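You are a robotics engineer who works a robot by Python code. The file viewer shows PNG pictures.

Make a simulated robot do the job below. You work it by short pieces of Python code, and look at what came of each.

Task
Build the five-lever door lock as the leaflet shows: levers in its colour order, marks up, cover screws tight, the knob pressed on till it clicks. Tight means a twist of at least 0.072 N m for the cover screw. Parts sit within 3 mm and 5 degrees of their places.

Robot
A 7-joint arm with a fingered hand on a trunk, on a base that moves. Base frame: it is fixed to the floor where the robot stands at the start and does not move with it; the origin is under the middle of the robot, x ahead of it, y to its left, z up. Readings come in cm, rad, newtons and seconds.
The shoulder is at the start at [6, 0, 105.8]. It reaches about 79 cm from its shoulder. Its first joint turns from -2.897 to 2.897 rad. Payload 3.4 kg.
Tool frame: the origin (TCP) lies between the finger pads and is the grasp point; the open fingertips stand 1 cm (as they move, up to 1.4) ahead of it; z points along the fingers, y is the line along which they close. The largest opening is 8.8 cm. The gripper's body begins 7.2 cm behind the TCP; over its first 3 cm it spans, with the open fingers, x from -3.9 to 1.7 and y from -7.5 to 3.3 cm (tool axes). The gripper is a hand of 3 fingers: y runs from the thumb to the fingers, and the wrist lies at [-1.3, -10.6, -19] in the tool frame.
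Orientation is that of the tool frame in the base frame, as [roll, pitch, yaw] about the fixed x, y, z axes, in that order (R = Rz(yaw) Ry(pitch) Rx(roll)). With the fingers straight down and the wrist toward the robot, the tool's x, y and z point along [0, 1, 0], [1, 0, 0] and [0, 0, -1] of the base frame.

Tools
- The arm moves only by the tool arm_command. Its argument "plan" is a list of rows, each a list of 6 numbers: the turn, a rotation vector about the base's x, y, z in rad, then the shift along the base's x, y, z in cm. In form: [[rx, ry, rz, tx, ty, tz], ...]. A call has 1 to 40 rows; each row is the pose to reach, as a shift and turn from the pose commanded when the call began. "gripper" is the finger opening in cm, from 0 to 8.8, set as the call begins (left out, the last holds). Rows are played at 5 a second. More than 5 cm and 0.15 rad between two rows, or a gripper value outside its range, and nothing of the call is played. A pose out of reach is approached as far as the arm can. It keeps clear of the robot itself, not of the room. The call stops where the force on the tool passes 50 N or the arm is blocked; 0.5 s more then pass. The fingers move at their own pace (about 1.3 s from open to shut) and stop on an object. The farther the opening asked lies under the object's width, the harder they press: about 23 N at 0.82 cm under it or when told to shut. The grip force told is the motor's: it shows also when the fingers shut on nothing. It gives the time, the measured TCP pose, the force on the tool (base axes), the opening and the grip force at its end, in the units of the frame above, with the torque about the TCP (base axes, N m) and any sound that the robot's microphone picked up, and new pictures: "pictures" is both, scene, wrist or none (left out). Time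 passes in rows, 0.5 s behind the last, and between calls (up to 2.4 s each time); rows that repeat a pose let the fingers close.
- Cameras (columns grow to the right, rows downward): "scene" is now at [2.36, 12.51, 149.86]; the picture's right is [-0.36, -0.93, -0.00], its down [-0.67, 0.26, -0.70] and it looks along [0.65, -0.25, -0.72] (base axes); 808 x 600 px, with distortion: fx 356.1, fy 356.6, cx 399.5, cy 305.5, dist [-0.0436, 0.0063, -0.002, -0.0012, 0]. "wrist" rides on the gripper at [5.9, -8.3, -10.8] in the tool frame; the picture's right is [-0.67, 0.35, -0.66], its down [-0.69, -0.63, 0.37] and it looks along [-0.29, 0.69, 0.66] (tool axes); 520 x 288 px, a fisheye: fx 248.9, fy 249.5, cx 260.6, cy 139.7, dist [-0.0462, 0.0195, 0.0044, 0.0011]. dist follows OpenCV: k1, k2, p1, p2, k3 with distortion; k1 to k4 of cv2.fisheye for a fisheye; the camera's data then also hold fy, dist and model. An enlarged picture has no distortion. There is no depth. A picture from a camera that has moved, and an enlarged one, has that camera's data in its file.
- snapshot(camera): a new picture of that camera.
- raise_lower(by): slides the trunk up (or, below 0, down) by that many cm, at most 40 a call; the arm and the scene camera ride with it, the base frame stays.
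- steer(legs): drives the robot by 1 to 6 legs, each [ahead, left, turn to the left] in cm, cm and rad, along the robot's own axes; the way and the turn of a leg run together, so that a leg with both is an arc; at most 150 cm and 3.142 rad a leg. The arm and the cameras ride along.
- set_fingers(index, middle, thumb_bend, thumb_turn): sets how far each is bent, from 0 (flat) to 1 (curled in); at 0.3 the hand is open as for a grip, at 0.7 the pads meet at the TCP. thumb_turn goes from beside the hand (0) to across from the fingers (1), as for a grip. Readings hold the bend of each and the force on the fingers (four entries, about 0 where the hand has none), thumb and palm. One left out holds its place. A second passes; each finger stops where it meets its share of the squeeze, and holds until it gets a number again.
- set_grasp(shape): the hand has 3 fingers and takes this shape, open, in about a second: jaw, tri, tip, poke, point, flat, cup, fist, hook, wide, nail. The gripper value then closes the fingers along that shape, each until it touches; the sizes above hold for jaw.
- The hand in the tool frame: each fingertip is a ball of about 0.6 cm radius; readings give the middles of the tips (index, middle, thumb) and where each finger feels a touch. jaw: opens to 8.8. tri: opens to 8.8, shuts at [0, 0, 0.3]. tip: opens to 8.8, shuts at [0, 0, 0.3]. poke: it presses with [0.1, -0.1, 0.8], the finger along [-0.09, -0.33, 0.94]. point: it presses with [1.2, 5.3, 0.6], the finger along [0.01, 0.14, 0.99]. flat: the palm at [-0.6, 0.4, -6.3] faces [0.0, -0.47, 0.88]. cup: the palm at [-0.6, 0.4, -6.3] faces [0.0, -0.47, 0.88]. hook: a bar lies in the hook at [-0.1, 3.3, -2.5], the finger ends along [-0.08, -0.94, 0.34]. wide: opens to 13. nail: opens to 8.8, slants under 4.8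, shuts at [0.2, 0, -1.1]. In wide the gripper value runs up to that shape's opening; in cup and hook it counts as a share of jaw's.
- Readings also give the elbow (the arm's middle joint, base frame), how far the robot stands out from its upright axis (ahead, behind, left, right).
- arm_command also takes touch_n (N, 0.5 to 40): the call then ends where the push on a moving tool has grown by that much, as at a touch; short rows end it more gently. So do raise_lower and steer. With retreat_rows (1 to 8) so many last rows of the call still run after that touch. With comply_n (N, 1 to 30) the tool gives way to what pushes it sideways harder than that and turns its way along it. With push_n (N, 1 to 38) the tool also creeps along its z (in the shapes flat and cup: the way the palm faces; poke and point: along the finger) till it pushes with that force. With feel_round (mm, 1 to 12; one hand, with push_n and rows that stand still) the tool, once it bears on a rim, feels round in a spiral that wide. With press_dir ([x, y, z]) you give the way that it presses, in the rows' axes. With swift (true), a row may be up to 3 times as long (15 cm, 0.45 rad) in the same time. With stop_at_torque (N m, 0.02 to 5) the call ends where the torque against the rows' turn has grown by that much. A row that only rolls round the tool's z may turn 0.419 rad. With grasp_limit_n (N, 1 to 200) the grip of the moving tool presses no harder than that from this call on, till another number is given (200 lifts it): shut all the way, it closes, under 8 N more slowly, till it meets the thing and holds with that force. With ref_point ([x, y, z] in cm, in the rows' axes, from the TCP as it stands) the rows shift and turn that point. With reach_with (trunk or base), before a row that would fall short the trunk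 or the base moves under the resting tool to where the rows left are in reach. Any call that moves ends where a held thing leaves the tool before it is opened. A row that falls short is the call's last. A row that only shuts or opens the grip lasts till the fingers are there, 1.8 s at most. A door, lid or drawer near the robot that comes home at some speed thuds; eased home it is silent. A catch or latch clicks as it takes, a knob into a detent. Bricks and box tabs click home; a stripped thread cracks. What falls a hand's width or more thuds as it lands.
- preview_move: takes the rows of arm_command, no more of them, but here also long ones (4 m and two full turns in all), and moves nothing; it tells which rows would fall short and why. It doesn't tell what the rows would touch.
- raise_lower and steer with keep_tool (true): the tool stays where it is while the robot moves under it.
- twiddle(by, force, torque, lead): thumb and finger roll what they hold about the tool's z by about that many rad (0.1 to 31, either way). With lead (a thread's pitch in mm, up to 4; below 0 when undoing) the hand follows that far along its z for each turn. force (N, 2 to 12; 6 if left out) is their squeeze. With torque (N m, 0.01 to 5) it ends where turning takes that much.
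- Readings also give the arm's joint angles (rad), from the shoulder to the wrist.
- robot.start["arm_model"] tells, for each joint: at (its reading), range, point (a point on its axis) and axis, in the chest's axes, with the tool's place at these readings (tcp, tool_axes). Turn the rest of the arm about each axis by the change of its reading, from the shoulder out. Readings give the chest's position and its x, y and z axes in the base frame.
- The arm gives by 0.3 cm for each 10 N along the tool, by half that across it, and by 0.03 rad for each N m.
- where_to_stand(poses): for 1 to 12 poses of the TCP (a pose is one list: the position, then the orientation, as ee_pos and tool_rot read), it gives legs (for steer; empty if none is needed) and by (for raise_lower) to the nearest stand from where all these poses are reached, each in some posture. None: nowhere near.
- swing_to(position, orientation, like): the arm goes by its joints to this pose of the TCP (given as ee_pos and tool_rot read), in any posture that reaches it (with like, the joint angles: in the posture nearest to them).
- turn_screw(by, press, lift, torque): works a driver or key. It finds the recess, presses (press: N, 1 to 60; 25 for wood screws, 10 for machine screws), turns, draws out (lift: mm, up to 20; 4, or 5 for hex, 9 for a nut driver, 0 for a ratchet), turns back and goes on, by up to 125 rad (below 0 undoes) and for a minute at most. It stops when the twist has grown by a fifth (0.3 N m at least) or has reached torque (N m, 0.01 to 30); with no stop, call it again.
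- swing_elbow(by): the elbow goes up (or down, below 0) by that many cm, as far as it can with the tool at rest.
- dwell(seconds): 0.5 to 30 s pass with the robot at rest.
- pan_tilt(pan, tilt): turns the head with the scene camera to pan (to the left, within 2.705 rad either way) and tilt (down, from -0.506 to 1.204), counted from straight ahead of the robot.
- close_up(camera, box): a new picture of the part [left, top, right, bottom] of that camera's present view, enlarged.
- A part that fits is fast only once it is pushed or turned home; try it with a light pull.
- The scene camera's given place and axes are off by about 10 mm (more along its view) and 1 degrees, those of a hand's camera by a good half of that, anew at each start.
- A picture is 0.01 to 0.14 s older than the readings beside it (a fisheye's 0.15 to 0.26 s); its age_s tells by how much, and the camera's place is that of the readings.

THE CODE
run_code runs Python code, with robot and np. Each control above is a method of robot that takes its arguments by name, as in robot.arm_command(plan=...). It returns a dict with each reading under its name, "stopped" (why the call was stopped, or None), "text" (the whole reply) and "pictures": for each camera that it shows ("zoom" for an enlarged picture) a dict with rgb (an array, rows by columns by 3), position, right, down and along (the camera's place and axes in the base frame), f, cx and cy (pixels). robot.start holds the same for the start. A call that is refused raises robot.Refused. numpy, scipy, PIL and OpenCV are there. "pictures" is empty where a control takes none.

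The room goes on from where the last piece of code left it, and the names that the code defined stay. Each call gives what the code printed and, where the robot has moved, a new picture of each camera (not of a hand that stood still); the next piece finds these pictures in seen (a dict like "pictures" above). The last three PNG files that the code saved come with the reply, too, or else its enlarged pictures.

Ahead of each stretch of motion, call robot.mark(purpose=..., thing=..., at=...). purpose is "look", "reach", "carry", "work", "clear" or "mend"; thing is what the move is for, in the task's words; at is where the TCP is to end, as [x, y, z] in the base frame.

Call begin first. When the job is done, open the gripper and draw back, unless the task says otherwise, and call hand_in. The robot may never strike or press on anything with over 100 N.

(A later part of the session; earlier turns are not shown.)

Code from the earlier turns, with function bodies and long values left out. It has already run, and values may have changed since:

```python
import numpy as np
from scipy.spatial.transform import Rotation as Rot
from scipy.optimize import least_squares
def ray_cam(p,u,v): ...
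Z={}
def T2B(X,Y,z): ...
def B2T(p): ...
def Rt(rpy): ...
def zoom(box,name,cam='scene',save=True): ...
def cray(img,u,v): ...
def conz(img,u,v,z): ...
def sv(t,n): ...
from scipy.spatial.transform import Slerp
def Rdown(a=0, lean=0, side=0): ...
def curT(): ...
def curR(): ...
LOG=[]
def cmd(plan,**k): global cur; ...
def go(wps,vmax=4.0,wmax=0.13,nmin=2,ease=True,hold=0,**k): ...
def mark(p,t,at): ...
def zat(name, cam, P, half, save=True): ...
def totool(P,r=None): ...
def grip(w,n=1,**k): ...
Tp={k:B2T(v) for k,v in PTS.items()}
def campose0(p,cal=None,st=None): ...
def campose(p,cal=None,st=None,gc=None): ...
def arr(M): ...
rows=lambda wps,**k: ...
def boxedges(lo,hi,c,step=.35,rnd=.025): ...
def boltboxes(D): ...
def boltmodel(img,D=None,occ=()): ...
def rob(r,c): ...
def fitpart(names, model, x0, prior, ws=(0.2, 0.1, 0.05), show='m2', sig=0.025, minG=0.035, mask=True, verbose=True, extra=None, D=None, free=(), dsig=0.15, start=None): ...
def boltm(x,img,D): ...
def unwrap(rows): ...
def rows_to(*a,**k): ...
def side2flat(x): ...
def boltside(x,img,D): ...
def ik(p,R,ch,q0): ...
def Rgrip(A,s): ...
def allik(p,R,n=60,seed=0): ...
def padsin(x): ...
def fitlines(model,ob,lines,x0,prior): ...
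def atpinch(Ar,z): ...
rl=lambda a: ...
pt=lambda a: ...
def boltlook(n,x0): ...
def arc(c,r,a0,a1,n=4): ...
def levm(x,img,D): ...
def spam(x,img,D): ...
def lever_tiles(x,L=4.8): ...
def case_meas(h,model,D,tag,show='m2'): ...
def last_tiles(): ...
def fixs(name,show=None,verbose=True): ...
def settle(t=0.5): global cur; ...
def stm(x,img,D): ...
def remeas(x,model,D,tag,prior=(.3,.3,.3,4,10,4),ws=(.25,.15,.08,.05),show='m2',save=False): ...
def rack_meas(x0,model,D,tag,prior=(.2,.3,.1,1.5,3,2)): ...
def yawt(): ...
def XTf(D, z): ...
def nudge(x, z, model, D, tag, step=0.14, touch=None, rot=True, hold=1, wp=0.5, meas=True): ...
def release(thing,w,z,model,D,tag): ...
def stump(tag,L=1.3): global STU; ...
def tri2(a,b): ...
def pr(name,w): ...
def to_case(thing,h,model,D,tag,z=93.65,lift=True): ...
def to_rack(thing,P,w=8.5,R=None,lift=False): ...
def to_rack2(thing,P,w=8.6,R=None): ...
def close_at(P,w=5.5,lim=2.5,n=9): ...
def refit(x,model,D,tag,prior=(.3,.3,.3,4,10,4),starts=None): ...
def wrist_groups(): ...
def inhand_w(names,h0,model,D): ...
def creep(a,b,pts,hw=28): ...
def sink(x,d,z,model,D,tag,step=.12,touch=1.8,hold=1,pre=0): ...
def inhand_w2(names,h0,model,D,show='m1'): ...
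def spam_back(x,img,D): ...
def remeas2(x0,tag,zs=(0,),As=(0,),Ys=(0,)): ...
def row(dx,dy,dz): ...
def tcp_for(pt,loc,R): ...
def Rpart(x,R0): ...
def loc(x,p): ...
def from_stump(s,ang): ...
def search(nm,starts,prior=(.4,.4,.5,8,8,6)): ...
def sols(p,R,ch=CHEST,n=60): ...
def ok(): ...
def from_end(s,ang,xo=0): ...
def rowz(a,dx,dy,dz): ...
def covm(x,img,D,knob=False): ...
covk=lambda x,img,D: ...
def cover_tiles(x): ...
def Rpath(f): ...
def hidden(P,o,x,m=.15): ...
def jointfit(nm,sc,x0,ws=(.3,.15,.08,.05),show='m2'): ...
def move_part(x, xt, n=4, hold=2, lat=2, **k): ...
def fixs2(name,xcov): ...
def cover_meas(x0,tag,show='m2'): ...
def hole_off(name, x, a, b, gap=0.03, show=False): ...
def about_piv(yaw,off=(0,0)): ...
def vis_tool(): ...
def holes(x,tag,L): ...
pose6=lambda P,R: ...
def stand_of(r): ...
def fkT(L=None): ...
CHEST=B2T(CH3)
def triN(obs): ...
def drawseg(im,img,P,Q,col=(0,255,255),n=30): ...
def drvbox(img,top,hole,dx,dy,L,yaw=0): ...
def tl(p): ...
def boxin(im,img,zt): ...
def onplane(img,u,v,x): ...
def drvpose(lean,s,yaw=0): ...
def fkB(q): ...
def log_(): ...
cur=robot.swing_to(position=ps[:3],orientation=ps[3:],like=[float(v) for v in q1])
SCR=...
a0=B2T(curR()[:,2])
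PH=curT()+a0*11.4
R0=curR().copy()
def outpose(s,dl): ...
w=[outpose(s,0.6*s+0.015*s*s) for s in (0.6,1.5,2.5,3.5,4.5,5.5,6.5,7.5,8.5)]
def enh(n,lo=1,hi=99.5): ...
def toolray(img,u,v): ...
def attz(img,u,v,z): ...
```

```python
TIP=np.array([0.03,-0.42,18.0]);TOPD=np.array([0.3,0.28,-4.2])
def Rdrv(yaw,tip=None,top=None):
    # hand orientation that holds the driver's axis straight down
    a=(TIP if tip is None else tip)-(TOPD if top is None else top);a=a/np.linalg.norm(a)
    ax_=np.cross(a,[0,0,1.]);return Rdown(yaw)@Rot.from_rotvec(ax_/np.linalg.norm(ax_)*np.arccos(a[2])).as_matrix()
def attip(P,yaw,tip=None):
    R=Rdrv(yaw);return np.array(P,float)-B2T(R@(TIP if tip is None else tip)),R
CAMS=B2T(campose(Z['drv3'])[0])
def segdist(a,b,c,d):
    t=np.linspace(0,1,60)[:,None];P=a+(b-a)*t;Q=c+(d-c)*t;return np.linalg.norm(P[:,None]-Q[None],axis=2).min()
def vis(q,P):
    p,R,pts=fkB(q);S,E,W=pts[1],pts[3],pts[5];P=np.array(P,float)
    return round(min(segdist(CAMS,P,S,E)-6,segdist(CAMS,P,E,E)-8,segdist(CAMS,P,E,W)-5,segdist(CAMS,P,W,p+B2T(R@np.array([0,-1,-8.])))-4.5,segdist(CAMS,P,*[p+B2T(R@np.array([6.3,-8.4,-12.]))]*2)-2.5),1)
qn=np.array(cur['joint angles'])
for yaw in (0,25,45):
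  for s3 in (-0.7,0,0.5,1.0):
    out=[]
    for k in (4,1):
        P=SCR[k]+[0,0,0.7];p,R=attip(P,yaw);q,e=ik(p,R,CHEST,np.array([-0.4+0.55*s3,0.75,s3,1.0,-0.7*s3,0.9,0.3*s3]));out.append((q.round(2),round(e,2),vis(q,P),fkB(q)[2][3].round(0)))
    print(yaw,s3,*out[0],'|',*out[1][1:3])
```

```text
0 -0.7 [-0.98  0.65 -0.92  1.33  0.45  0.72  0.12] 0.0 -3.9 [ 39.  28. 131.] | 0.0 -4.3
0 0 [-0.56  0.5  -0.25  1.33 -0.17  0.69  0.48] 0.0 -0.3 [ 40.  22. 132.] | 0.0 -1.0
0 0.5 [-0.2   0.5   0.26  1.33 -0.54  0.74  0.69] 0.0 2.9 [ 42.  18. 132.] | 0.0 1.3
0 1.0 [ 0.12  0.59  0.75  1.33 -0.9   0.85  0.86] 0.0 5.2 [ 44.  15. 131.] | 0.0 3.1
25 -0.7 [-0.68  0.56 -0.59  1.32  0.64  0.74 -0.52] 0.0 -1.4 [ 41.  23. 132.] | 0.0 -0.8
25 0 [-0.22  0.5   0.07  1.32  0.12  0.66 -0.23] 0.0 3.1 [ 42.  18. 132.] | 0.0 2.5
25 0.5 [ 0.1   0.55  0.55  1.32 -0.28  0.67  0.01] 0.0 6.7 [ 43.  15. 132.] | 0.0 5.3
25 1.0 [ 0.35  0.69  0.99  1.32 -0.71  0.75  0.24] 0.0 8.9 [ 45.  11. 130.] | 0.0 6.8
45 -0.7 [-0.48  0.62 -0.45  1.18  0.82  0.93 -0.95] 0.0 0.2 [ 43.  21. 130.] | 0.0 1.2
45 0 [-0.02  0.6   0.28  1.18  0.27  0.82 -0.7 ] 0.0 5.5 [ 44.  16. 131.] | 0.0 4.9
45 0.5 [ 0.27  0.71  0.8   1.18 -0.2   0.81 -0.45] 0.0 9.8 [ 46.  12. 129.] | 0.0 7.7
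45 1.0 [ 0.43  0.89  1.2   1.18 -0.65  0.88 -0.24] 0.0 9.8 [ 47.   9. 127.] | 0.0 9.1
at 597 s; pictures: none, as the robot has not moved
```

```python
P=SCR[4]+[0,0,1.5];pT,RT=attip(P,25);qT,e=ik(pT,RT,CHEST,np.array([0.1,0.55,0.55,1.32,-0.28,0.67,0.0]));print(qT.round(2))
for t in np.linspace(0,1,9):
    p,R,pts=fkB(qn+(qT-qn)*t);print('   tcp',p.round(1),'tip',(p+B2T(R@TIP)).round(1),'z',B2T(R[:,2]).round(2))
for k in ('bBR','bFL','bBL','bFR'):
    q=qT.copy();H=Tp[k]+[0,0,2.5];print(k)
    for t in np.linspace(0,1,21)[1:]:
        Pm=P+(H-P)*t+[0,0,3*np.sin(np.pi*t)];p,R=attip(Pm,25);q,e=ik(p,R,CHEST,q)
        if round(t*20)%5==0: print('    ',Pm.round(0),q.round(2),round(e,2),vis(q,Pm),fkB(q)[2][3].round(0))
```

```text
[ 0.1   0.55  0.55  1.3  -0.27  0.69  0.  ]
   tcp [ 90.9  21.6 114.7] tip [93.2 21.6 96.8] z [ 0.15 -0.   -0.99]
   tcp [ 90.1  21.  112.2] tip [91.4 21.5 94.2] z [ 0.09  0.02 -1.  ]
   tcp [ 89.2  21.2 110.2] tip [89.5 22.1 92.2] z [ 0.04  0.05 -1.  ]
   tcp [ 88.   22.1 108.7] tip [87.6 23.2 90.7] z [-0.    0.06 -1.  ]
   tcp [ 86.8  23.6 107.8] tip [85.9 24.8 89.9] z [-0.03  0.07 -1.  ]
   tcp [ 85.5  25.6 107.6] tip [84.4 26.7 89.7] z [-0.04  0.07 -1.  ]
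   tcp [ 84.2  27.8 108. ] tip [83.1 28.8 90.1] z [-0.04  0.06 -1.  ]
   tcp [ 82.7  30.4 108.9] tip [82. 31. 91.] z [-0.02  0.04 -1.  ]
   tcp [ 81.1  33.1 110.3] tip [81.1 33.3 92.3] z [ 0.02  0.02 -1.  ]
bBR
     [76. 20. 95.] [ 0.66  0.24  0.72  1.63  0.18  0.72 -0.53] 0.0 6.3 [ 35.  11. 136.]
     [70.  5. 97.] [ 1.02  0.13  0.64  1.68  0.52  0.95 -1.05] 0.0 3.5 [ 32.  11. 137.]
     [65. -9. 97.] [ 1.23  0.28  0.51  1.5   0.53  1.18 -1.33] 0.0 2.7 [ 32.   6. 135.]
     [ 59. -23.  95.] [ 1.31  0.66  0.41  0.99  0.43  1.45 -1.46] 0.0 2.1 [ 33.  -3. 130.]
bFL
     [73. 23. 95.] [ 0.59  0.12  0.69  1.74  0.25  0.68 -0.5 ] 0.0 5.5 [ 33.  13. 137.]
     [65. 12. 97.] [ 0.76 -0.18  0.42  1.97  0.68  0.93 -1.06] 0.0 2.2 [ 27.  17. 137.]
     [57.  2. 97.] [ 0.89 -0.23  0.13  2.04  0.73  1.17 -1.43] 0.0 -0.1 [ 26.  17. 137.]
     [49. -9. 95.] [ 1.06 -0.06 -0.1   1.92  0.69  1.37 -1.76] 0.0 -3.2 [ 27.  13. 137.]
bBL
     [76. 23. 95.] [ 0.56  0.24  0.71  1.62  0.11  0.69 -0.42] 0.0 6.4 [ 35.  12. 136.]
     [70. 12. 97.] [ 0.86  0.02  0.62  1.78  0.54  0.87 -0.93] 0.0 3.3 [ 31.  13. 137.]
     [65.  2. 97.] [ 1.03 -0.    0.44  1.81  0.67  1.06 -1.28] 0.0 0.9 [ 30.  13. 137.]
     [59. -9. 95.] [ 1.19  0.14  0.3   1.7   0.66  1.22 -1.53] 0.0 0.1 [ 30.   9. 137.]
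bFR
     [73. 20. 95.] [ 0.69  0.12  0.7   1.74  0.32  0.71 -0.64] 0.0 5.2 [ 33.  13. 137.]
     [65.  5. 97.] [ 0.94 -0.07  0.43  1.87  0.69  1.02 -1.22] 0.0 1.1 [ 29.  14. 137.]
     [57. -9. 97.] [ 1.15  0.07  0.21  1.73  0.68  1.29 -1.56] 0.0 -1.0 [ 30.  10. 137.]
     [ 49. -23.  95.] [ 1.34  0.45  0.09  1.27  0.63  1.54 -1.75] 0.0 -0.8 [ 30.   1. 133.]
at 597 s; pictures: none, as the robot has not moved
```

```python
def chain(q,wps,n=12):
    out=[]
    p0,R0_,_=fkB(q)
    for p,R in wps:
        sl=Slerp([0,1],Rot.from_matrix([R0_,R]))
        for t in np.linspace(0,1,n+1)[1:]: q,e=ik(p0+(np.array(p)-p0)*t,sl(t).as_matrix(),CHEST,q)
        p0,R0_=np.array(p),R;out.append((q.copy(),e))
    return out
for yaw in (35,50,65):
    pts_=[np.array([86,24,97.]),SCR[4]+[0,0,1],SCR[1]+[0,0,1],np.array([68,5,98.]),Tp['bBR']+[0,0,2],Tp['bFR']+[0,0,2],Tp['bFL']+[0,0,2],Tp['bBL']+[0,0,2]]
    wp=[attip(P,yaw if i else 15) for i,P in enumerate(pts_)]
    print('yaw',yaw);pr('all',wp)
    for P,(q,e) in zip(pts_,chain(qn,wp)): print('   ',P.round(0),q.round(2),round(e,2),vis(q,P),fkB(q)[2][3].round(0))
```

```text
yaw 35
all every row is in reach
    [86. 24. 97.] [-0.44  0.69 -0.66  0.96  0.67  0.97 -0.43] 0.0 -1.2 [ 45.  21. 130.]
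    [81. 34. 92.] [-0.57  0.58 -0.5   1.26  0.73  0.82 -0.75] 0.0 -0.4 [ 42.  22. 131.]
    [82. 43. 92.] [-0.67  0.77 -0.53  0.95  0.67  0.87 -0.49] 0.0 0.1 [ 44.  26. 128.]
    [68.  5. 98.] [-0.21  0.14 -0.77  1.64  0.77  1.2  -1.36] 0.0 -0.3 [ 33.  14. 137.]
    [ 59. -23.  95.] [ 0.76  0.84 -0.74  0.81  1.19  1.82 -1.78] 0.0 -3.9 [ 40.  -2. 127.]
    [ 49. -23.  95.] [ 0.77  0.66 -0.83  1.16  1.05  1.86 -2.05] 0.0 -5.7 [ 38.   0. 130.]
    [49. -9. 95.] [ 0.29  0.02 -0.86  1.85  0.68  1.47 -1.9 ] 0.0 -2.9 [ 29.  11. 137.]
    [59. -9. 95.] [ 0.26  0.28 -0.77  1.61  0.88  1.46 -1.79] 0.0 -3.3 [ 35.  10. 136.]
yaw 50
all would fall short: row 5 (row 5: joint 6 at its end (1 is at the shoulder); short by 0.7 cm and 0.0 rad; another posture of the arm reaches the last pose; with reach_with the robot looks for a place from which the rows are in reach)
    [86. 24. 97.] [-0.44  0.69 -0.66  0.96  0.67  0.97 -0.43] 0.0 -1.2 [ 45.  21. 130.]
    [81. 34. 92.] [-0.43  0.65 -0.4   1.12  0.82  1.   -1.02] 0.0 0.8 [ 44.  21. 130.]
    [82. 43. 92.] [-0.53  0.85 -0.41  0.8   0.77  1.02 -0.77] 0.0 1.7 [ 46.  24. 126.]
    [68.  5. 98.] [-0.02  0.26 -0.63  1.5   0.84  1.42 -1.59] 0.0 -1.0 [ 36.  13. 136.]
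    [ 59. -23.  95.] [ 1.19  1.08  0.77  0.32  0.01  1.93 -1.61] 0.13 0.0 [ 38.  -7. 121.]
    [ 49. -23.  95.] [ 1.65  0.79  0.86  0.96  0.09  1.78 -1.77] 0.0 3.3 [ 28.  -6. 128.]
    [49. -9. 95.] [ 2.06  0.21  1.06  1.73  0.46  1.53 -1.92] 0.0 1.9 [ 26.   7. 136.]
    [59. -9. 95.] [ 1.63  0.49  1.    1.46  0.27  1.41 -1.6 ] 0.0 6.8 [ 29.   1. 133.]
yaw 65
all would fall short: row 5, 6 (row 5: joint 6 at its end (1 is at the shoulder); short by 5.5 cm and 0.0 rad; another posture of the arm reaches the last pose; with reach_with the robot looks for a place from which the rows are in reach)
    [86. 24. 97.] [-0.44  0.69 -0.66  0.96  0.67  0.97 -0.43] 0.0 -1.2 [ 45.  21. 130.]
    [81. 34. 92.] [-0.31  0.77 -0.32  0.9   0.86  1.21 -1.21] 0.0 2.0 [ 47.  20. 128.]
    [82. 43. 92.] [-0.38  1.08 -0.33  0.36  0.83  1.29 -0.9 ] 0.0 4.7 [ 50.  23. 121.]
    [68.  5. 98.] [ 0.11  0.38 -0.52  1.33  0.85  1.62 -1.77] 0.0 -0.9 [ 39.  12. 134.]
    [ 59. -23.  95.] [ 1.16  1.08  0.75  0.33 -0.    2.01 -1.82] 1.12 -0.5 [ 38.  -7. 121.]
    [ 49. -23.  95.] [ 1.51  0.9   0.83  0.74 -0.    1.99 -1.94] 0.06 1.9 [ 31.  -7. 126.]
    [49. -9. 95.] [ 1.97  0.38  1.12  1.62  0.27  1.63 -1.98] 0.0 3.9 [ 25.   3. 135.]
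    [59. -9. 95.] [ 1.53  0.63  1.03  1.3   0.14  1.59 -1.7 ] 0.0 7.0 [ 30.  -2. 131.]
at 597 s; pictures: scene, wrist
```

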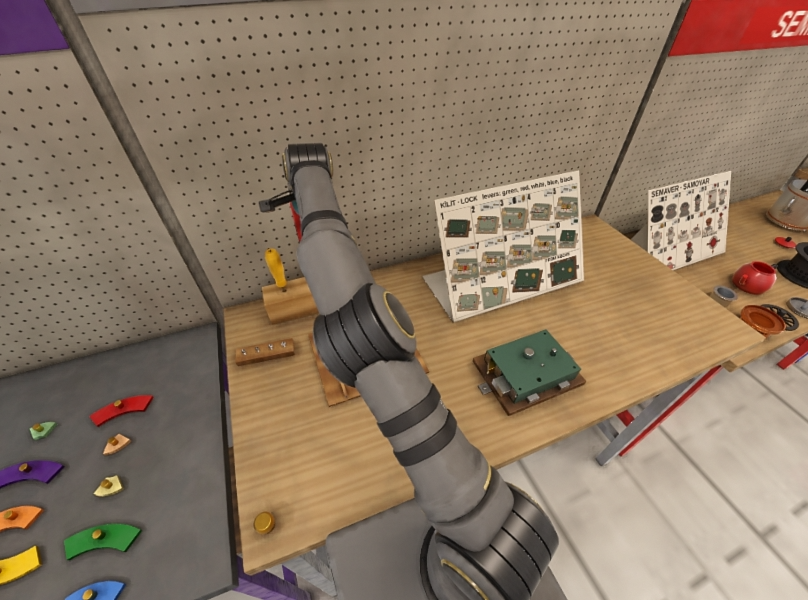

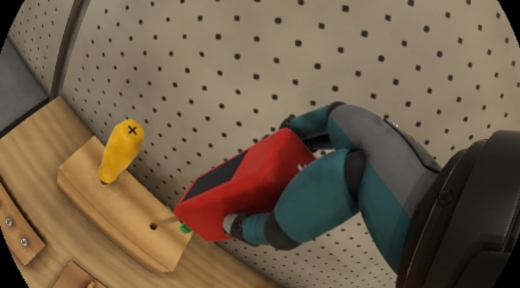

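```python
wp=[attip((87.5,23.5,97.0),10),attip((83.2,34,95.3),35),attip(SCR[1]+[0,0,1.2],50)]
pr('s1',wp)
mark('reach','cover screw',wp[-1][0])
go(wp,vmax=3.0,hold=2);ok()
def tipB(tip=None): return B2T(np.array(cur['ee_pos'])+Rt(cur['tool_rot'])@(TIP if tip is None else tip))
print(tipB())
zat('a_s','scene',SCR[1]+[0,0,3],40);zat('a_w','wrist',SCR[1]+[0,0,0.6],22)
```

```text
s1 every row is in reach
t 600.1 T [ 82.208  42.479 109.98 ] yaw 49.98 tilt [0.59 1.95] F [ 0.5  0.7 -2.5] w 3.3 g 22.9 stop None
   q [-0.539, 0.843, -0.426, 0.798, 0.775, 1.03, -0.766] elbow [ 46.3  24.6 126. ] chest z 111.16 tips [[0.69, 2.53, 0.33], [-0.82, 2.43, 0.26], [-0.04, -2.37, 0.38]] ff [10.6, 10.8, 0.0, 0.1, 21.4, 0.0]
    mean force: [0.35, 0.19, -2.73] | touch: [[0.71, 2.08, 0.3], [-0.84, 1.98, 0.28], [0.03, -2.17, 0.29]] | joints allow a turn about the tool's z of: [1.222, -0.175]
[82.1   42.788 91.978]
at 600 s; pictures: scene, wrist, a_s.png, a_w.png
```

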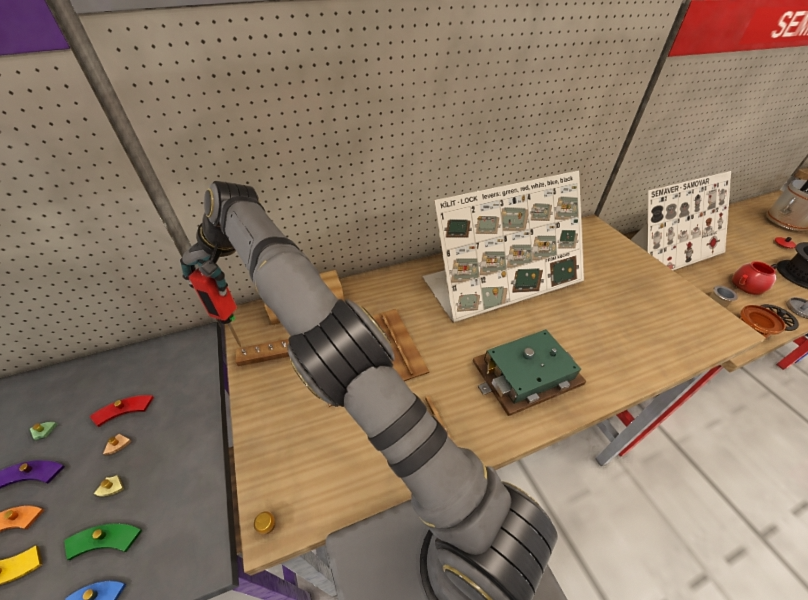

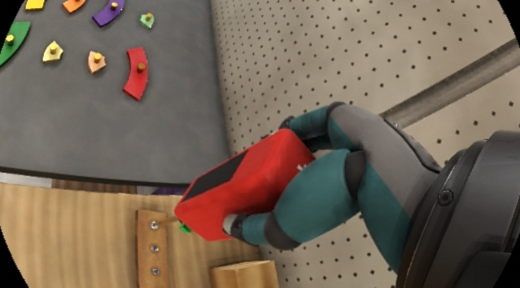

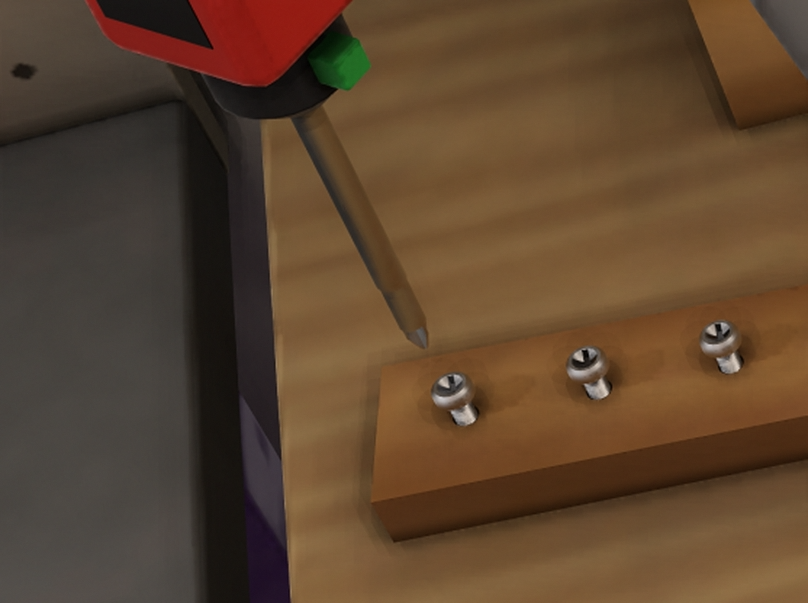

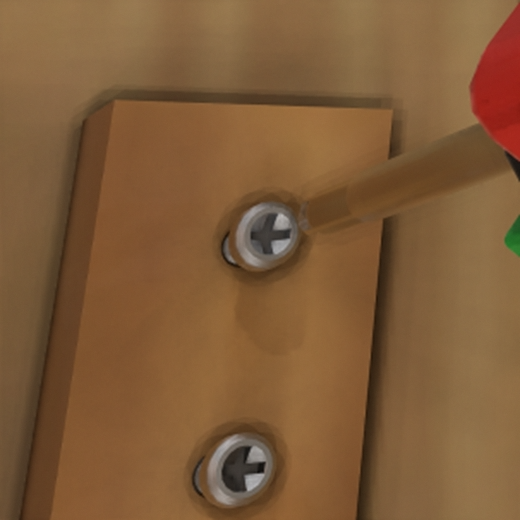

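```python
zat('a_s2','scene',SCR[1]+[0,0,0.8],14);zat('a_w2','wrist',SCR[1]+[0,0,0.6],10);zat('a_s3','scene',SCR[1]+[0,0,12],67)
sv(enh('a_s2'),'a_s2');sv(enh('a_w2'),'a_w2')
print(Z['a_s2']['f'],Z['a_w2']['f'])
```

```text
5149.5 1939.8
at 600 s; pictures: a_s3.png, a_s2.png, a_w2.png
```

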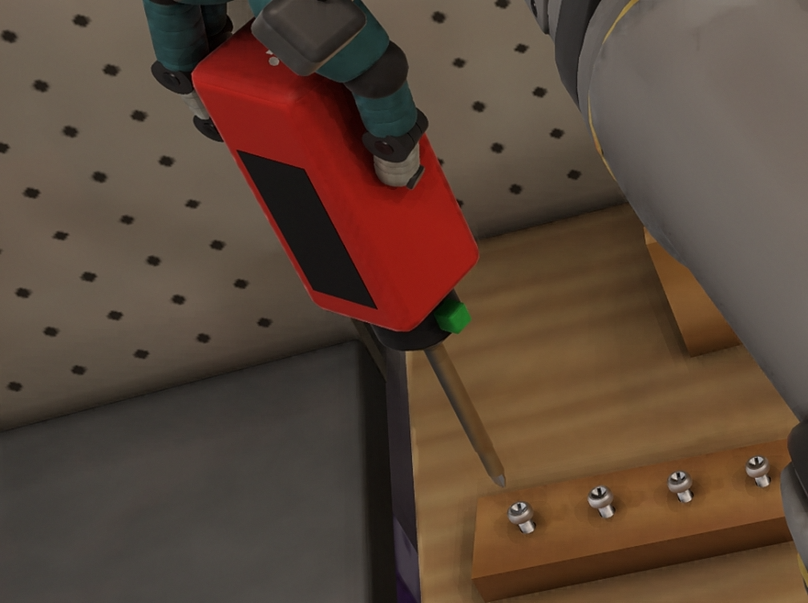

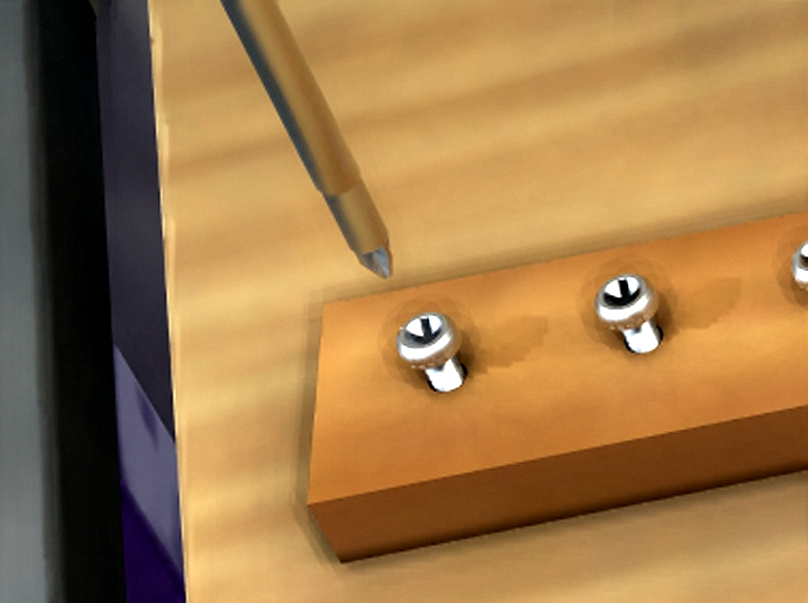

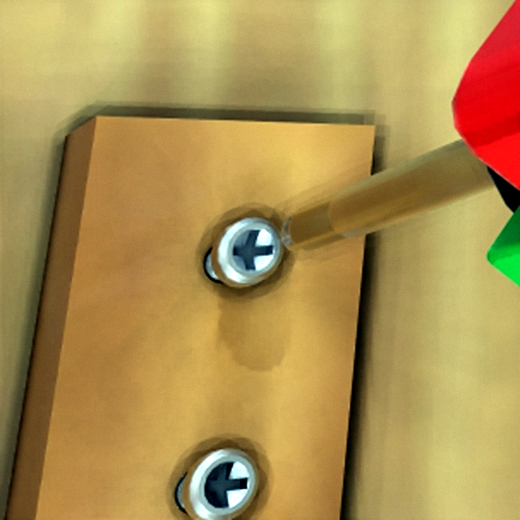

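```python
zoom([170,130,270,230],'a_w3','wrist')
def relray(img,uv_ref,Pref,uv):
    o,d=cray(img,*uv_ref);d=d/np.linalg.norm(d);Pb=T2B(*Pref);sh=Pb-(o+d*((Pb-o)@d));o2,d2=cray(img,*uv);return o2+sh,d2/np.linalg.norm(d2),sh
def tri_rays(rs):
    A=np.zeros((3,3));b=np.zeros(3)
    for o,d,*_ in rs: M=np.eye(3)-np.outer(d,d);A+=M;b+=M@o
    P=np.linalg.solve(A,b);return B2T(P),[round(float(np.linalg.norm(np.cross(P-o,d))),3) for o,d,*_ in rs]
rs_=relray('a_s2',(426,328),SCR[1],(386,274));rw_=relray('a_w2',(253.5,250),SCR[1],(283,240))
print('shifts',B2T(rs_[2]),B2T(rw_[2]))
Pt,e=tri_rays([rs_,rw_]);print('tip',Pt,e,'rel',Pt-SCR[1],'tool (cam shift removed)',totool(T2B(*Pt)-rw_[2]))
print('abs',tri2(('a_s2',386,274),('a_w2',283,240)),tri2(('a_s2',426,328),('a_w2',253.5,250)))
```

```text
shifts [-0.004  0.009 -0.001] [-0.096 -0.136 -0.046]
tip [81.914 42.551 92.511] [0.091, 0.091] rel [-0.206  0.001  1.691] tool (cam shift removed) [ 0.042 -0.535 17.417]
abs (array([82.121, 42.657, 92.28 ]), np.float64(0.06265804660127852)) (array([82.323, 42.655, 90.588]), np.float64(0.12070489640495898))
at 600 s; pictures: a_w3.png
```

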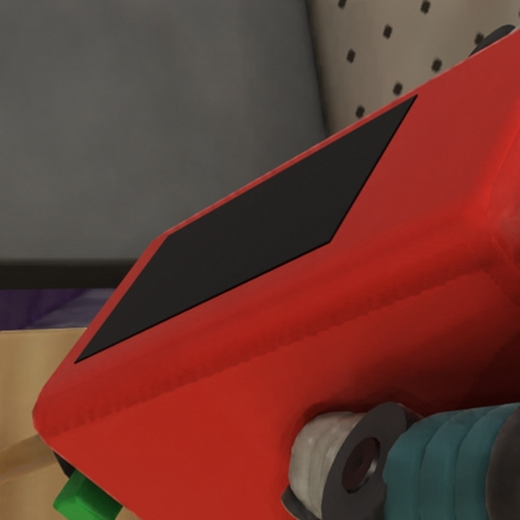

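```python
cs=[(237,151),(304,168),(377,308),(314,290)];cw=[(417,95),(330,242),(74,363),(167,235)]
PC=[]
for a,b in zip(cs,cw):
    P,e=tri2(('a_s3',*a),('a_w3',*b));PC.append(totool(T2B(*P)));print(PC[-1].round(2),round(e,2))
PC=np.array(PC);d=(PC[2]+PC[3]-PC[0]-PC[1]);print('axis in tool',d/d[2], 'pad centre',PC.mean(0))
settle(0.6)
zat('a_s2','scene',SCR[1]+[0,0,0.8],14);zat('a_w2','wrist',SCR[1]+[0,0,0.6],10)
sv(enh('a_s2'),'a_s2');sv(enh('a_w2'),'a_w2')
```

```text
[ 1.82  1.81 -0.7 ] 0.05
[ 1.97 -1.02 -1.01] 0.03
[ 2.05 -1.32  5.22] 0.03
[1.98 1.33 5.4 ] 0.02
axis in tool [ 0.019 -0.063  1.   ] pad centre [1.953 0.201 2.228]
t 600.7 T [ 82.206  42.488 110.   ] yaw 49.98 tilt [0.5  2.02] F [-0.1 -0.5 -2.6] w 3.3 g 22.7 stop None
   q [-0.538, 0.843, -0.426, 0.798, 0.777, 1.031, -0.768] elbow [ 46.3  24.6 126. ] chest z 111.16 tips [[0.69, 2.53, 0.33], [-0.82, 2.43, 0.26], [-0.04, -2.37, 0.38]] ff [10.6, 10.8, 0.0, 0.0, 21.3, 0.0]
    mean force: [0.09, 0.18, -2.8] | touch: [[0.75, 2.09, 0.26], [-0.78, 2.11, 0.34], [0.01, -2.07, 0.34]]
at 601 s; pictures: scene, wrist, a_s2.png, a_w2.png
```

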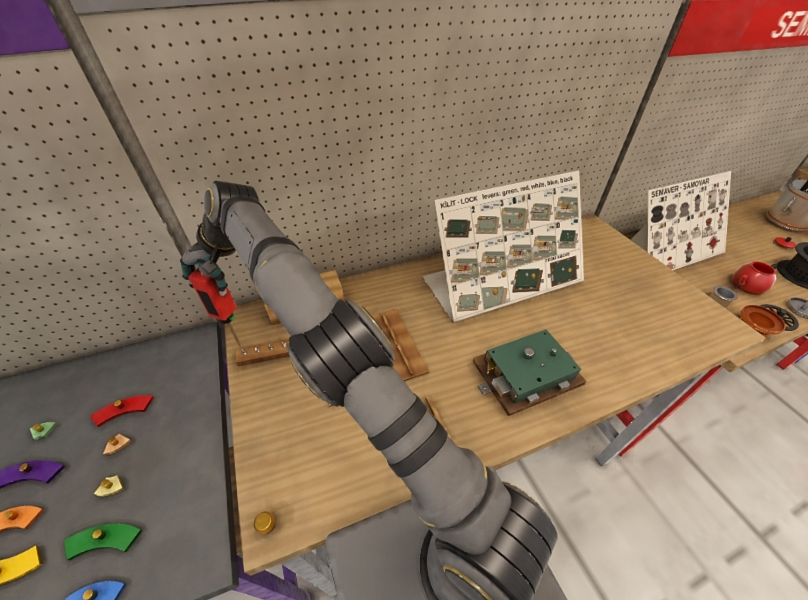

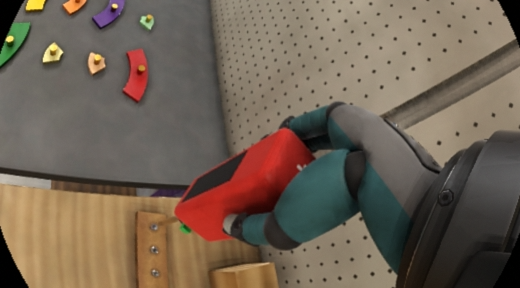

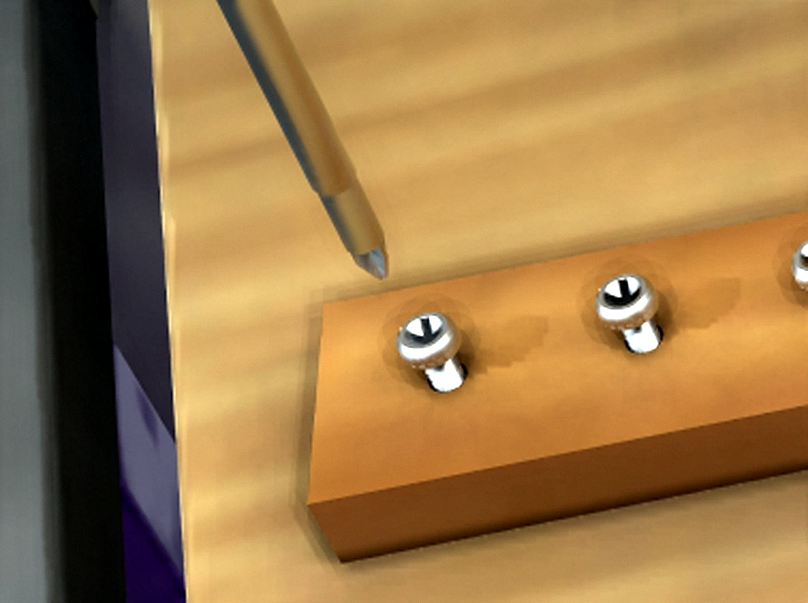

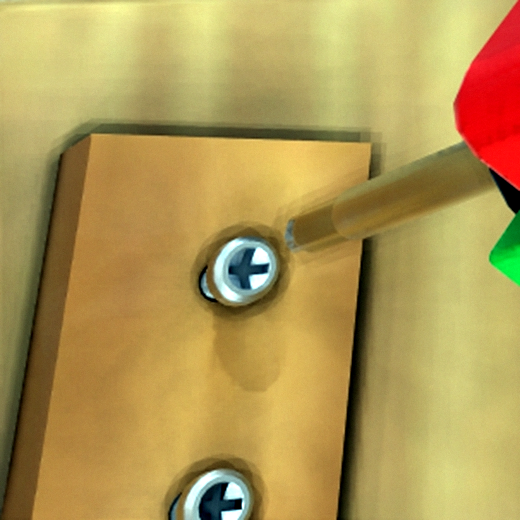

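```python
rs_=relray('a_s2',(426,328),SCR[1],(382,275));rw_=relray('a_w2',(248.5,268),SCR[1],(286,240))
print('shifts',B2T(rs_[2]),B2T(rw_[2]))
Pt,e=tri_rays([rs_,rw_]);print('tip',Pt,e,'rel',Pt-SCR[1],'tool (cam shift removed)',totool(T2B(*Pt)-rw_[2]))
print('abs',tri2(('a_s2',382,275),('a_w2',286,240)),tri2(('a_s2',426,328),('a_w2',248.5,268)))
zat('a_s3','scene',SCR[1]+[0,0,12],67);zoom([170,130,270,230],'a_w3','wrist')
zat('a_s4','scene',SCR[1]+[0,0,16],30)
```

```text
shifts [-0.005  0.009 -0.002] [-0.031  0.05  -0.006]
tip [82.124 42.736 92.272] [0.022, 0.022] rel [0.004 0.186 1.452] tool (cam shift removed) [-0.117 -0.46  17.717]
abs (array([82.16 , 42.712, 92.245]), np.float64(0.090506381934053)) (array([82.156, 42.526, 90.794]), np.float64(0.045819744425789614))
at 601 s; pictures: a_s3.png, a_w3.png, a_s4.png
```

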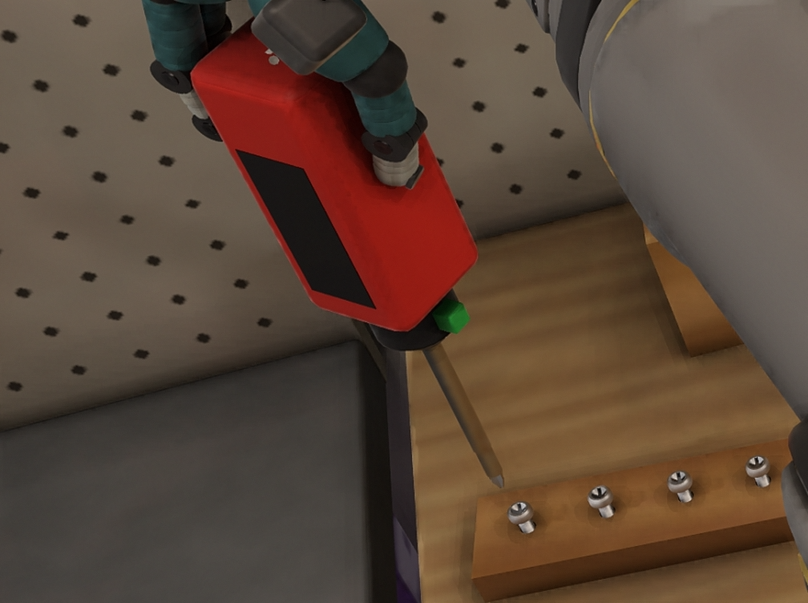

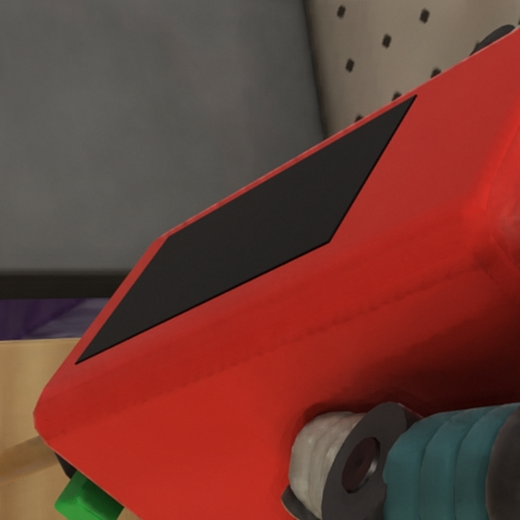

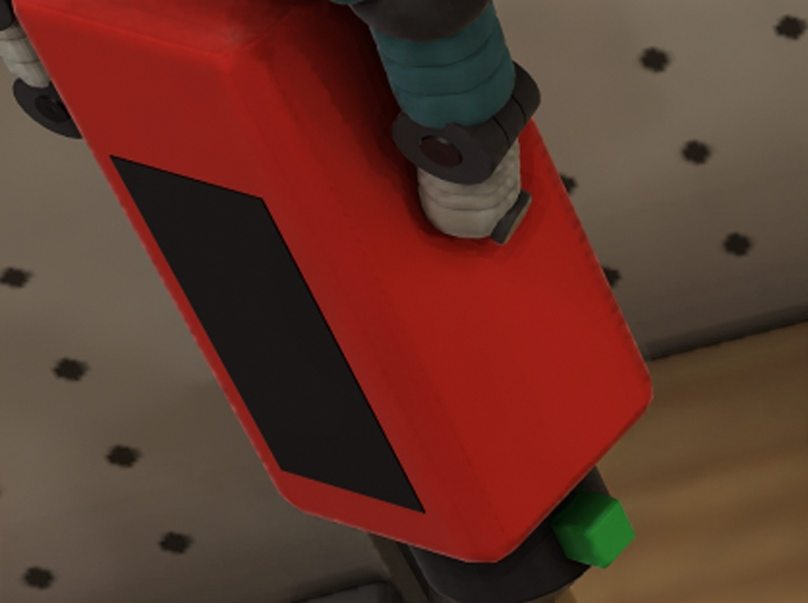

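```python
obsS=[('a_s4',110.5,155),('a_s4',262,198),('a_s4',426,513),('a_s4',281,469),('a_s2',382,275)]
obsW=[('a_w3',416,95.5),('a_w3',330,242),('a_w3',75,363.5),('a_w3',167,235.5),('a_w2',286,240)]
def dmodel(x):
    w,l,hx,zc=x[6:10];L=np.array([[hx,w/2,zc-l/2],[hx,-w/2,zc-l/2],[hx,-w/2,zc+l/2],[hx,w/2,zc+l/2],[0,0,0]])
    return x[:3]+L@Rot.from_rotvec(x[3:6]).as_matrix().T
ee=np.array(cur['ee_pos']);RT_=Rt(cur['tool_rot'])
def dres(x):
    P=ee+dmodel(x)@RT_.T;r=[]
    for ob,sh in ((obsS,x[10:13]),(obsW,np.zeros(3))):
        for p,o_ in zip(P,ob):
            o,d=cray(*o_);d=d/np.linalg.norm(d);r+=list(np.cross(p-o-sh,d)/0.03)
    return np.r_[r,x[10:13]/0.1,(x[8]-2.03)/0.1]
r=least_squares(dres,np.r_[0,-.4,17.7,0,0,0,2.8,6.2,2,-15.5,0,0,0]);x=r.x
ax_=Rot.from_rotvec(x[3:6]).as_matrix()[:,2];print(x.round(3),np.abs(r.fun).max().round(1),'axis',ax_,'at grasp',x[:3]+ax_*(0.3-x[2])/ax_[2],'bench tilt',np.degrees(B2T(RT_@ax_)[:2]))
cov=np.linalg.inv(r.jac.T@r.jac);print(np.sqrt(np.diag(cov)).round(3))
```

```text
[ -0.097  -0.482  17.632   0.031  -0.001   0.017   2.612   6.353   2.113 -15.613   0.031  -0.052   0.039] 0.8 axis [-0.    -0.031  1.   ] at grasp [-0.089  0.064  0.3  ] bench tilt [-0.642  0.622]
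[0.043 0.056 0.148 0.006 0.005 0.009 0.04  0.042 0.056 0.117 0.087 0.023 0.07 ]
at 601 s; pictures: none, as the robot has not moved
```

```python
TIP=np.array([-0.10,-0.47,17.68]);TOPD=np.array([-0.09,0.20,-4.2])
def tipgo(dP,yaw=None,hold=3,vmax=1.0,**k):
    R=curR() if yaw is None else Rdrv(yaw);P=tipB()+np.array(dP);return go([(P-B2T(R@TIP),R)],vmax=vmax,hold=hold,**k)
print(tipB(),Pt)
tipgo(SCR[1]+[0,0,0.5]-Pt,yaw=50);ok();print(tipB())
zat('a_s2','scene',SCR[1]+[0,0,0.8],14);zat('a_w2','wrist',SCR[1]+[0,0,0.6],10)
sv(enh('a_s2'),'a_s2');sv(enh('a_w2'),'a_w2')
```

```text
[82.134 42.687 92.315] [82.124 42.736 92.272]
t 602.1 T [ 82.089  42.377 109.16 ] yaw 49.75 tilt [1.11 1.13] F [-0.3  0.2 -3.1] w 3.23 g 23.1 stop None
   q [-0.555, 0.824, -0.426, 0.857, 0.768, 0.991, -0.791] elbow [ 45.9  24.9 126.5] chest z 111.16 tips [[0.66, 2.36, 0.42], [-0.82, 2.51, 0.28], [-0.16, -2.34, 0.08]] ff [10.9, 10.4, 0.0, 0.1, 21.3, 0.0]
    mean force: [-0.06, 0.07, -3.15] | touch: [[0.67, 2.12, 0.33], [-0.78, 2.24, 0.29], [-0.21, -2.0, 0.27]] | joints allow a turn about the tool's z of: [1.396, -0.349]
[82.204 42.304 91.474]
at 602 s; pictures: scene, wrist, a_s2.png, a_w2.png
```

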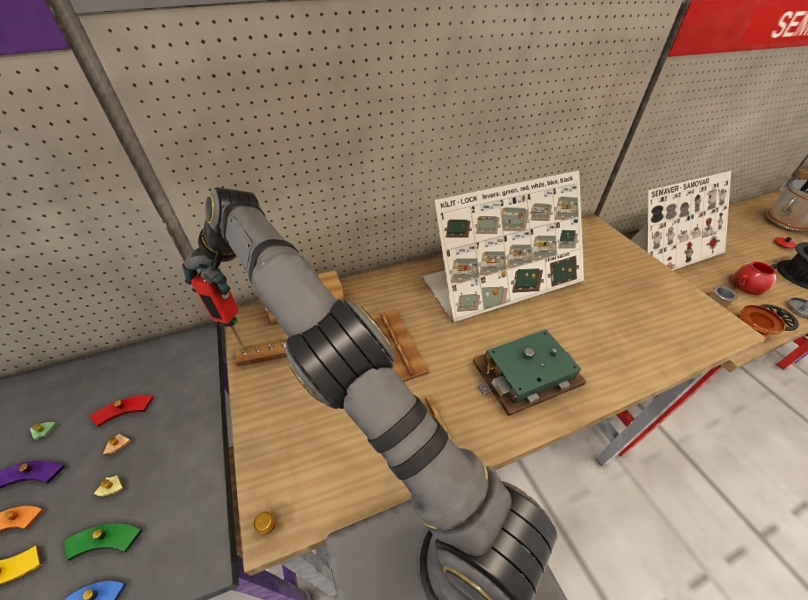

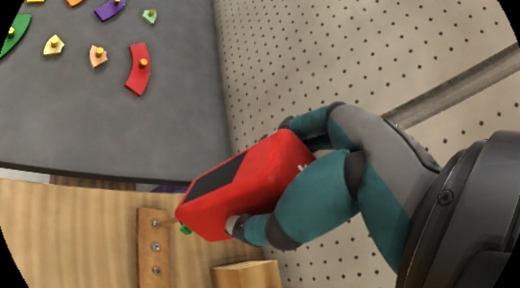

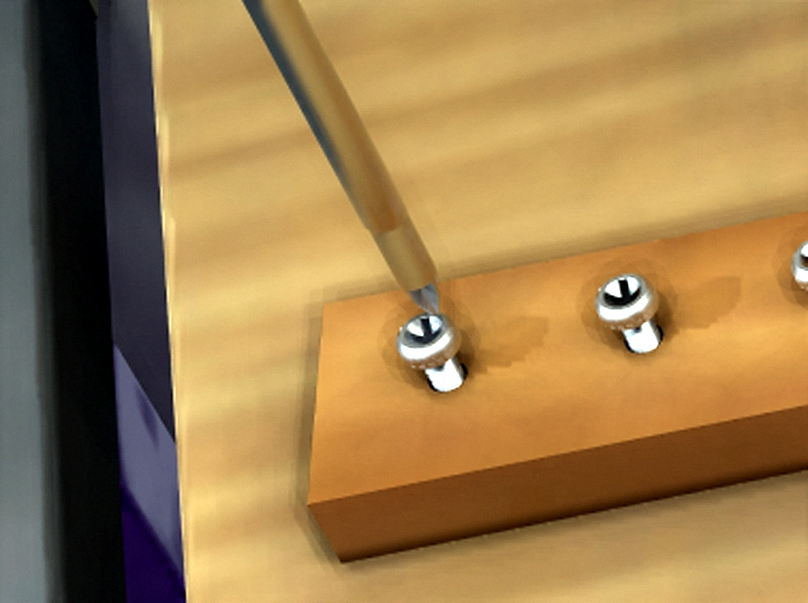

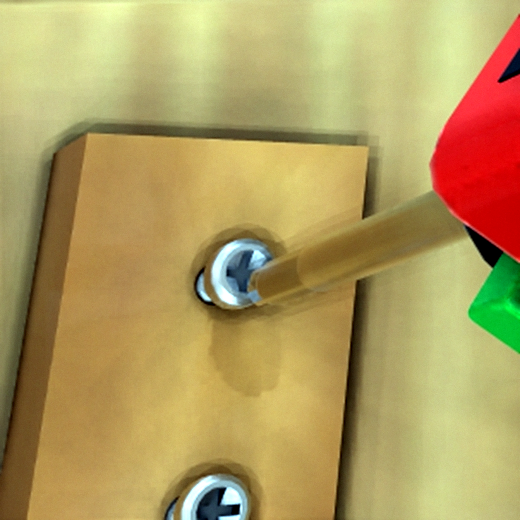

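```python
def reltip(Pref,s_ref,s_tip,w_ref,w_tip,ns='a_s2',nw='a_w2'):
    rs_=relray(ns,s_ref,Pref,s_tip);rw_=relray(nw,w_ref,Pref,w_tip);Pt,e=tri_rays([rs_,rw_])
    print('rel',(Pt-Pref).round(3),e,'tool',totool(T2B(*Pt)-rw_[2]).round(2),'reading tip',(tipB()-Pref).round(3));return Pt
Pt=reltip(SCR[1],(426,328),(432,314),(244,272),(251,294))
d=SCR[1]+[0,0,0.55]-Pt;print(d)
cmd([row(d[0],d[1]*0.9,d[2])]*4);ok()
zat('a_s2','scene',SCR[1]+[0,0,0.8],14);zat('a_w2','wrist',SCR[1]+[0,0,0.6],10)
sv(enh('a_s2'),'a_s2');sv(enh('a_w2'),'a_w2');print(tipB())
```

```text
rel [-0.051 -0.262  0.352] [0.072, 0.072] tool [-0.07 -0.63 17.98] reading tip [ 0.084 -0.246  0.654]
[0.051 0.262 0.198]
t 603.0 T [ 82.141  42.503 109.33 ] yaw 49.75 tilt [1.11 1.13] F [-0.3 -0.4 -3.5] w 3.18 g 22.9 stop None
   q [-0.555, 0.836, -0.426, 0.834, 0.766, 1.0, -0.778] elbow [ 45.8  24.8 126.7] chest z 111.16 tips [[0.66, 2.36, 0.42], [-0.82, 2.51, 0.28], [-0.14, -2.42, 0.28]] ff [10.9, 10.3, 0.0, 0.1, 21.2, 0.1]
    mean force: [0.19, -0.04, -3.19] | touch: [[0.65, 2.13, 0.29], [-0.73, 2.07, 0.31], [-0.12, -2.1, 0.4]] | joints allow a turn about the tool's z of: [1.222, -0.175]
[82.255 42.43  91.644]
at 603 s; pictures: scene, wrist, a_s2.png, a_w2.png
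```

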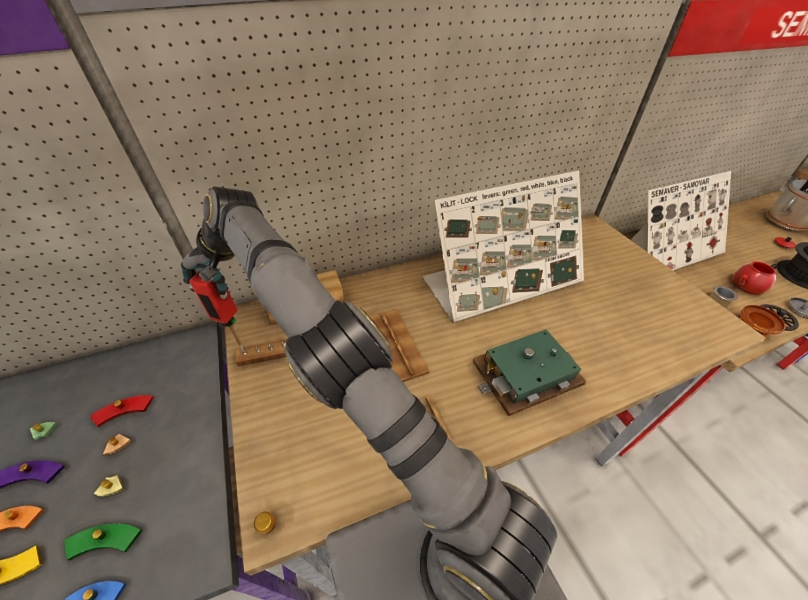

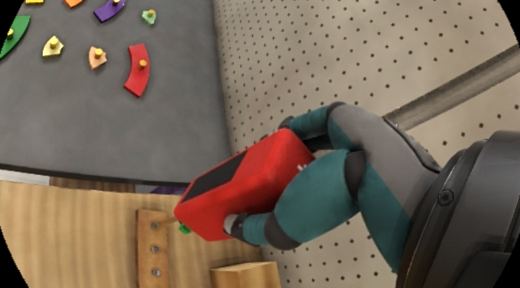

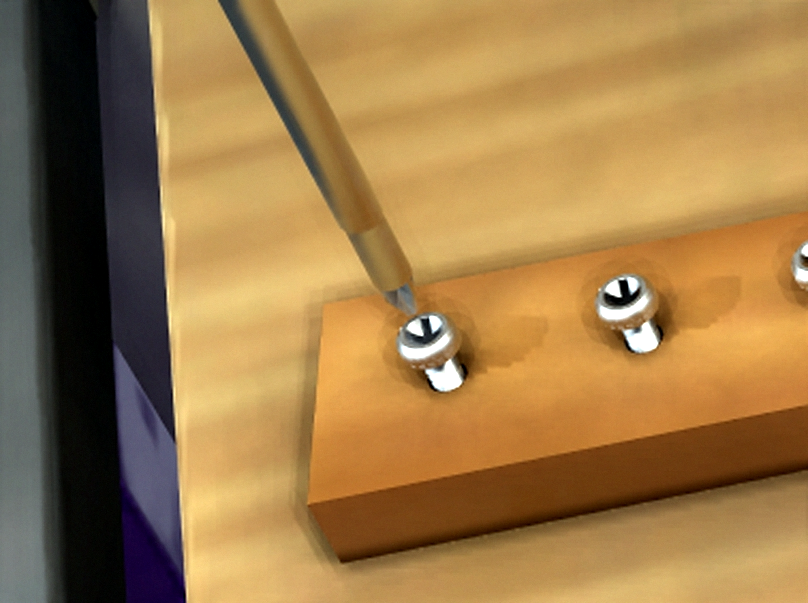

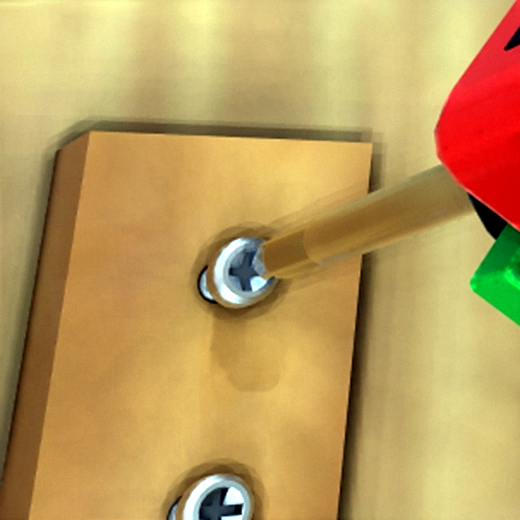

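```python
Pt=reltip(SCR[1],(426,328),(408,315),(247,270),(257,267))
print(attz('a_w2',257,267,17.7))
```

```text
rel [-0.061  0.052  0.494] [0.075, 0.075] tool [ 0.07 -0.53 18.  ] reading tip [ 0.135 -0.12   0.824]
[ 0.071 -0.648 17.7  ]
at 603 s; pictures: none, as the robot has not moved
```

```python
mark('work','cover screw',curT()+[0,0,1.2])
cur=robot.turn_screw(by=1.0,press=5,lift=20);log_();print(cur['text'][-900:]);print(tipB())
zat('a_s2','scene',SCR[1]+[0,0,1.3],14);zat('a_w2','wrist',SCR[1]+[0,0,1.2],10)
sv(enh('a_s2'),'a_s2');sv(enh('a_w2'),'a_w2')
```

```text
t 688.0 T [ 81.189  42.817 108.52 ] yaw 49.87 tilt [3.39 1.01] F [-0.1 -0.1 -3.4] w 3.16 g 23.2 stop the bit has found no recess
   q [-0.567, 0.738, -0.347, 1.011, 0.7, 0.866, -0.819] elbow [ 44.1  24.5 128.3] chest z 111.16 tips [[0.67, 2.46, 0.32], [-0.77, 2.45, 0.29], [-0.06, -2.36, 0.35]] ff [10.7, 10.9, 0.1, 0.1, 21.6, 0.0]
    touch: [[0.78, 2.2, 0.38], [-0.8, 2.08, 0.27], [0.03, -2.15, 0.34]] | turned: 0.0 | stopped: the bit has found no recess
time_s: 688.0
ee_pos: [89.02, 22.37, 108.52]
tool_rot: [3.09, 0.034, 2.202]
ft_force: [-0.1, -0.1, -3.4]
wrist_torque: [0.0, -0.01, 0.04]
width: 3.16
grip_force: 23.2
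shape: tri
bend: [0.52, 0.53, 0.55, 1.0]
finger forces: [10.7, 10.9, 0.1, 0.1, 21.6, 0.0]
fingertips: [[0.67, 2.46, 0.32], [-0.77, 2.45, 0.29], [-0.06, -2.36, 0.35]]
touch: [[0.78, 2.2, 0.38], [-0.8, 2.08, 0.27], [0.03, -2.15, 0.34]]
joint angles: [-0.567, 0.738, -0.347, 1.011, 0.7, 0.866, -0.819]
elbow: [48.69, 13.33, 128.27]
trunk travel left (down, up): [-58.4, 0.6]
robot x, y, heading: [23.62, 9.53, -0.24]
stands out: [64.7, 27.4, 32.6, 26.0]
chest position: [23.9, 9.58, 111.16]
chest axes: [[0.9705, -0.2412, -0.0003], [0.2412, 0.9705, -0.0011], [0.0005, 0.001, 1.0]]
head pan, tilt: [-0.37, 0.801]
turned: 0.0
stopped: the bit has found no recess
[82.01  42.703 90.853]
at 688 s; pictures: scene, wrist, a_s2.png, a_w2.png
```

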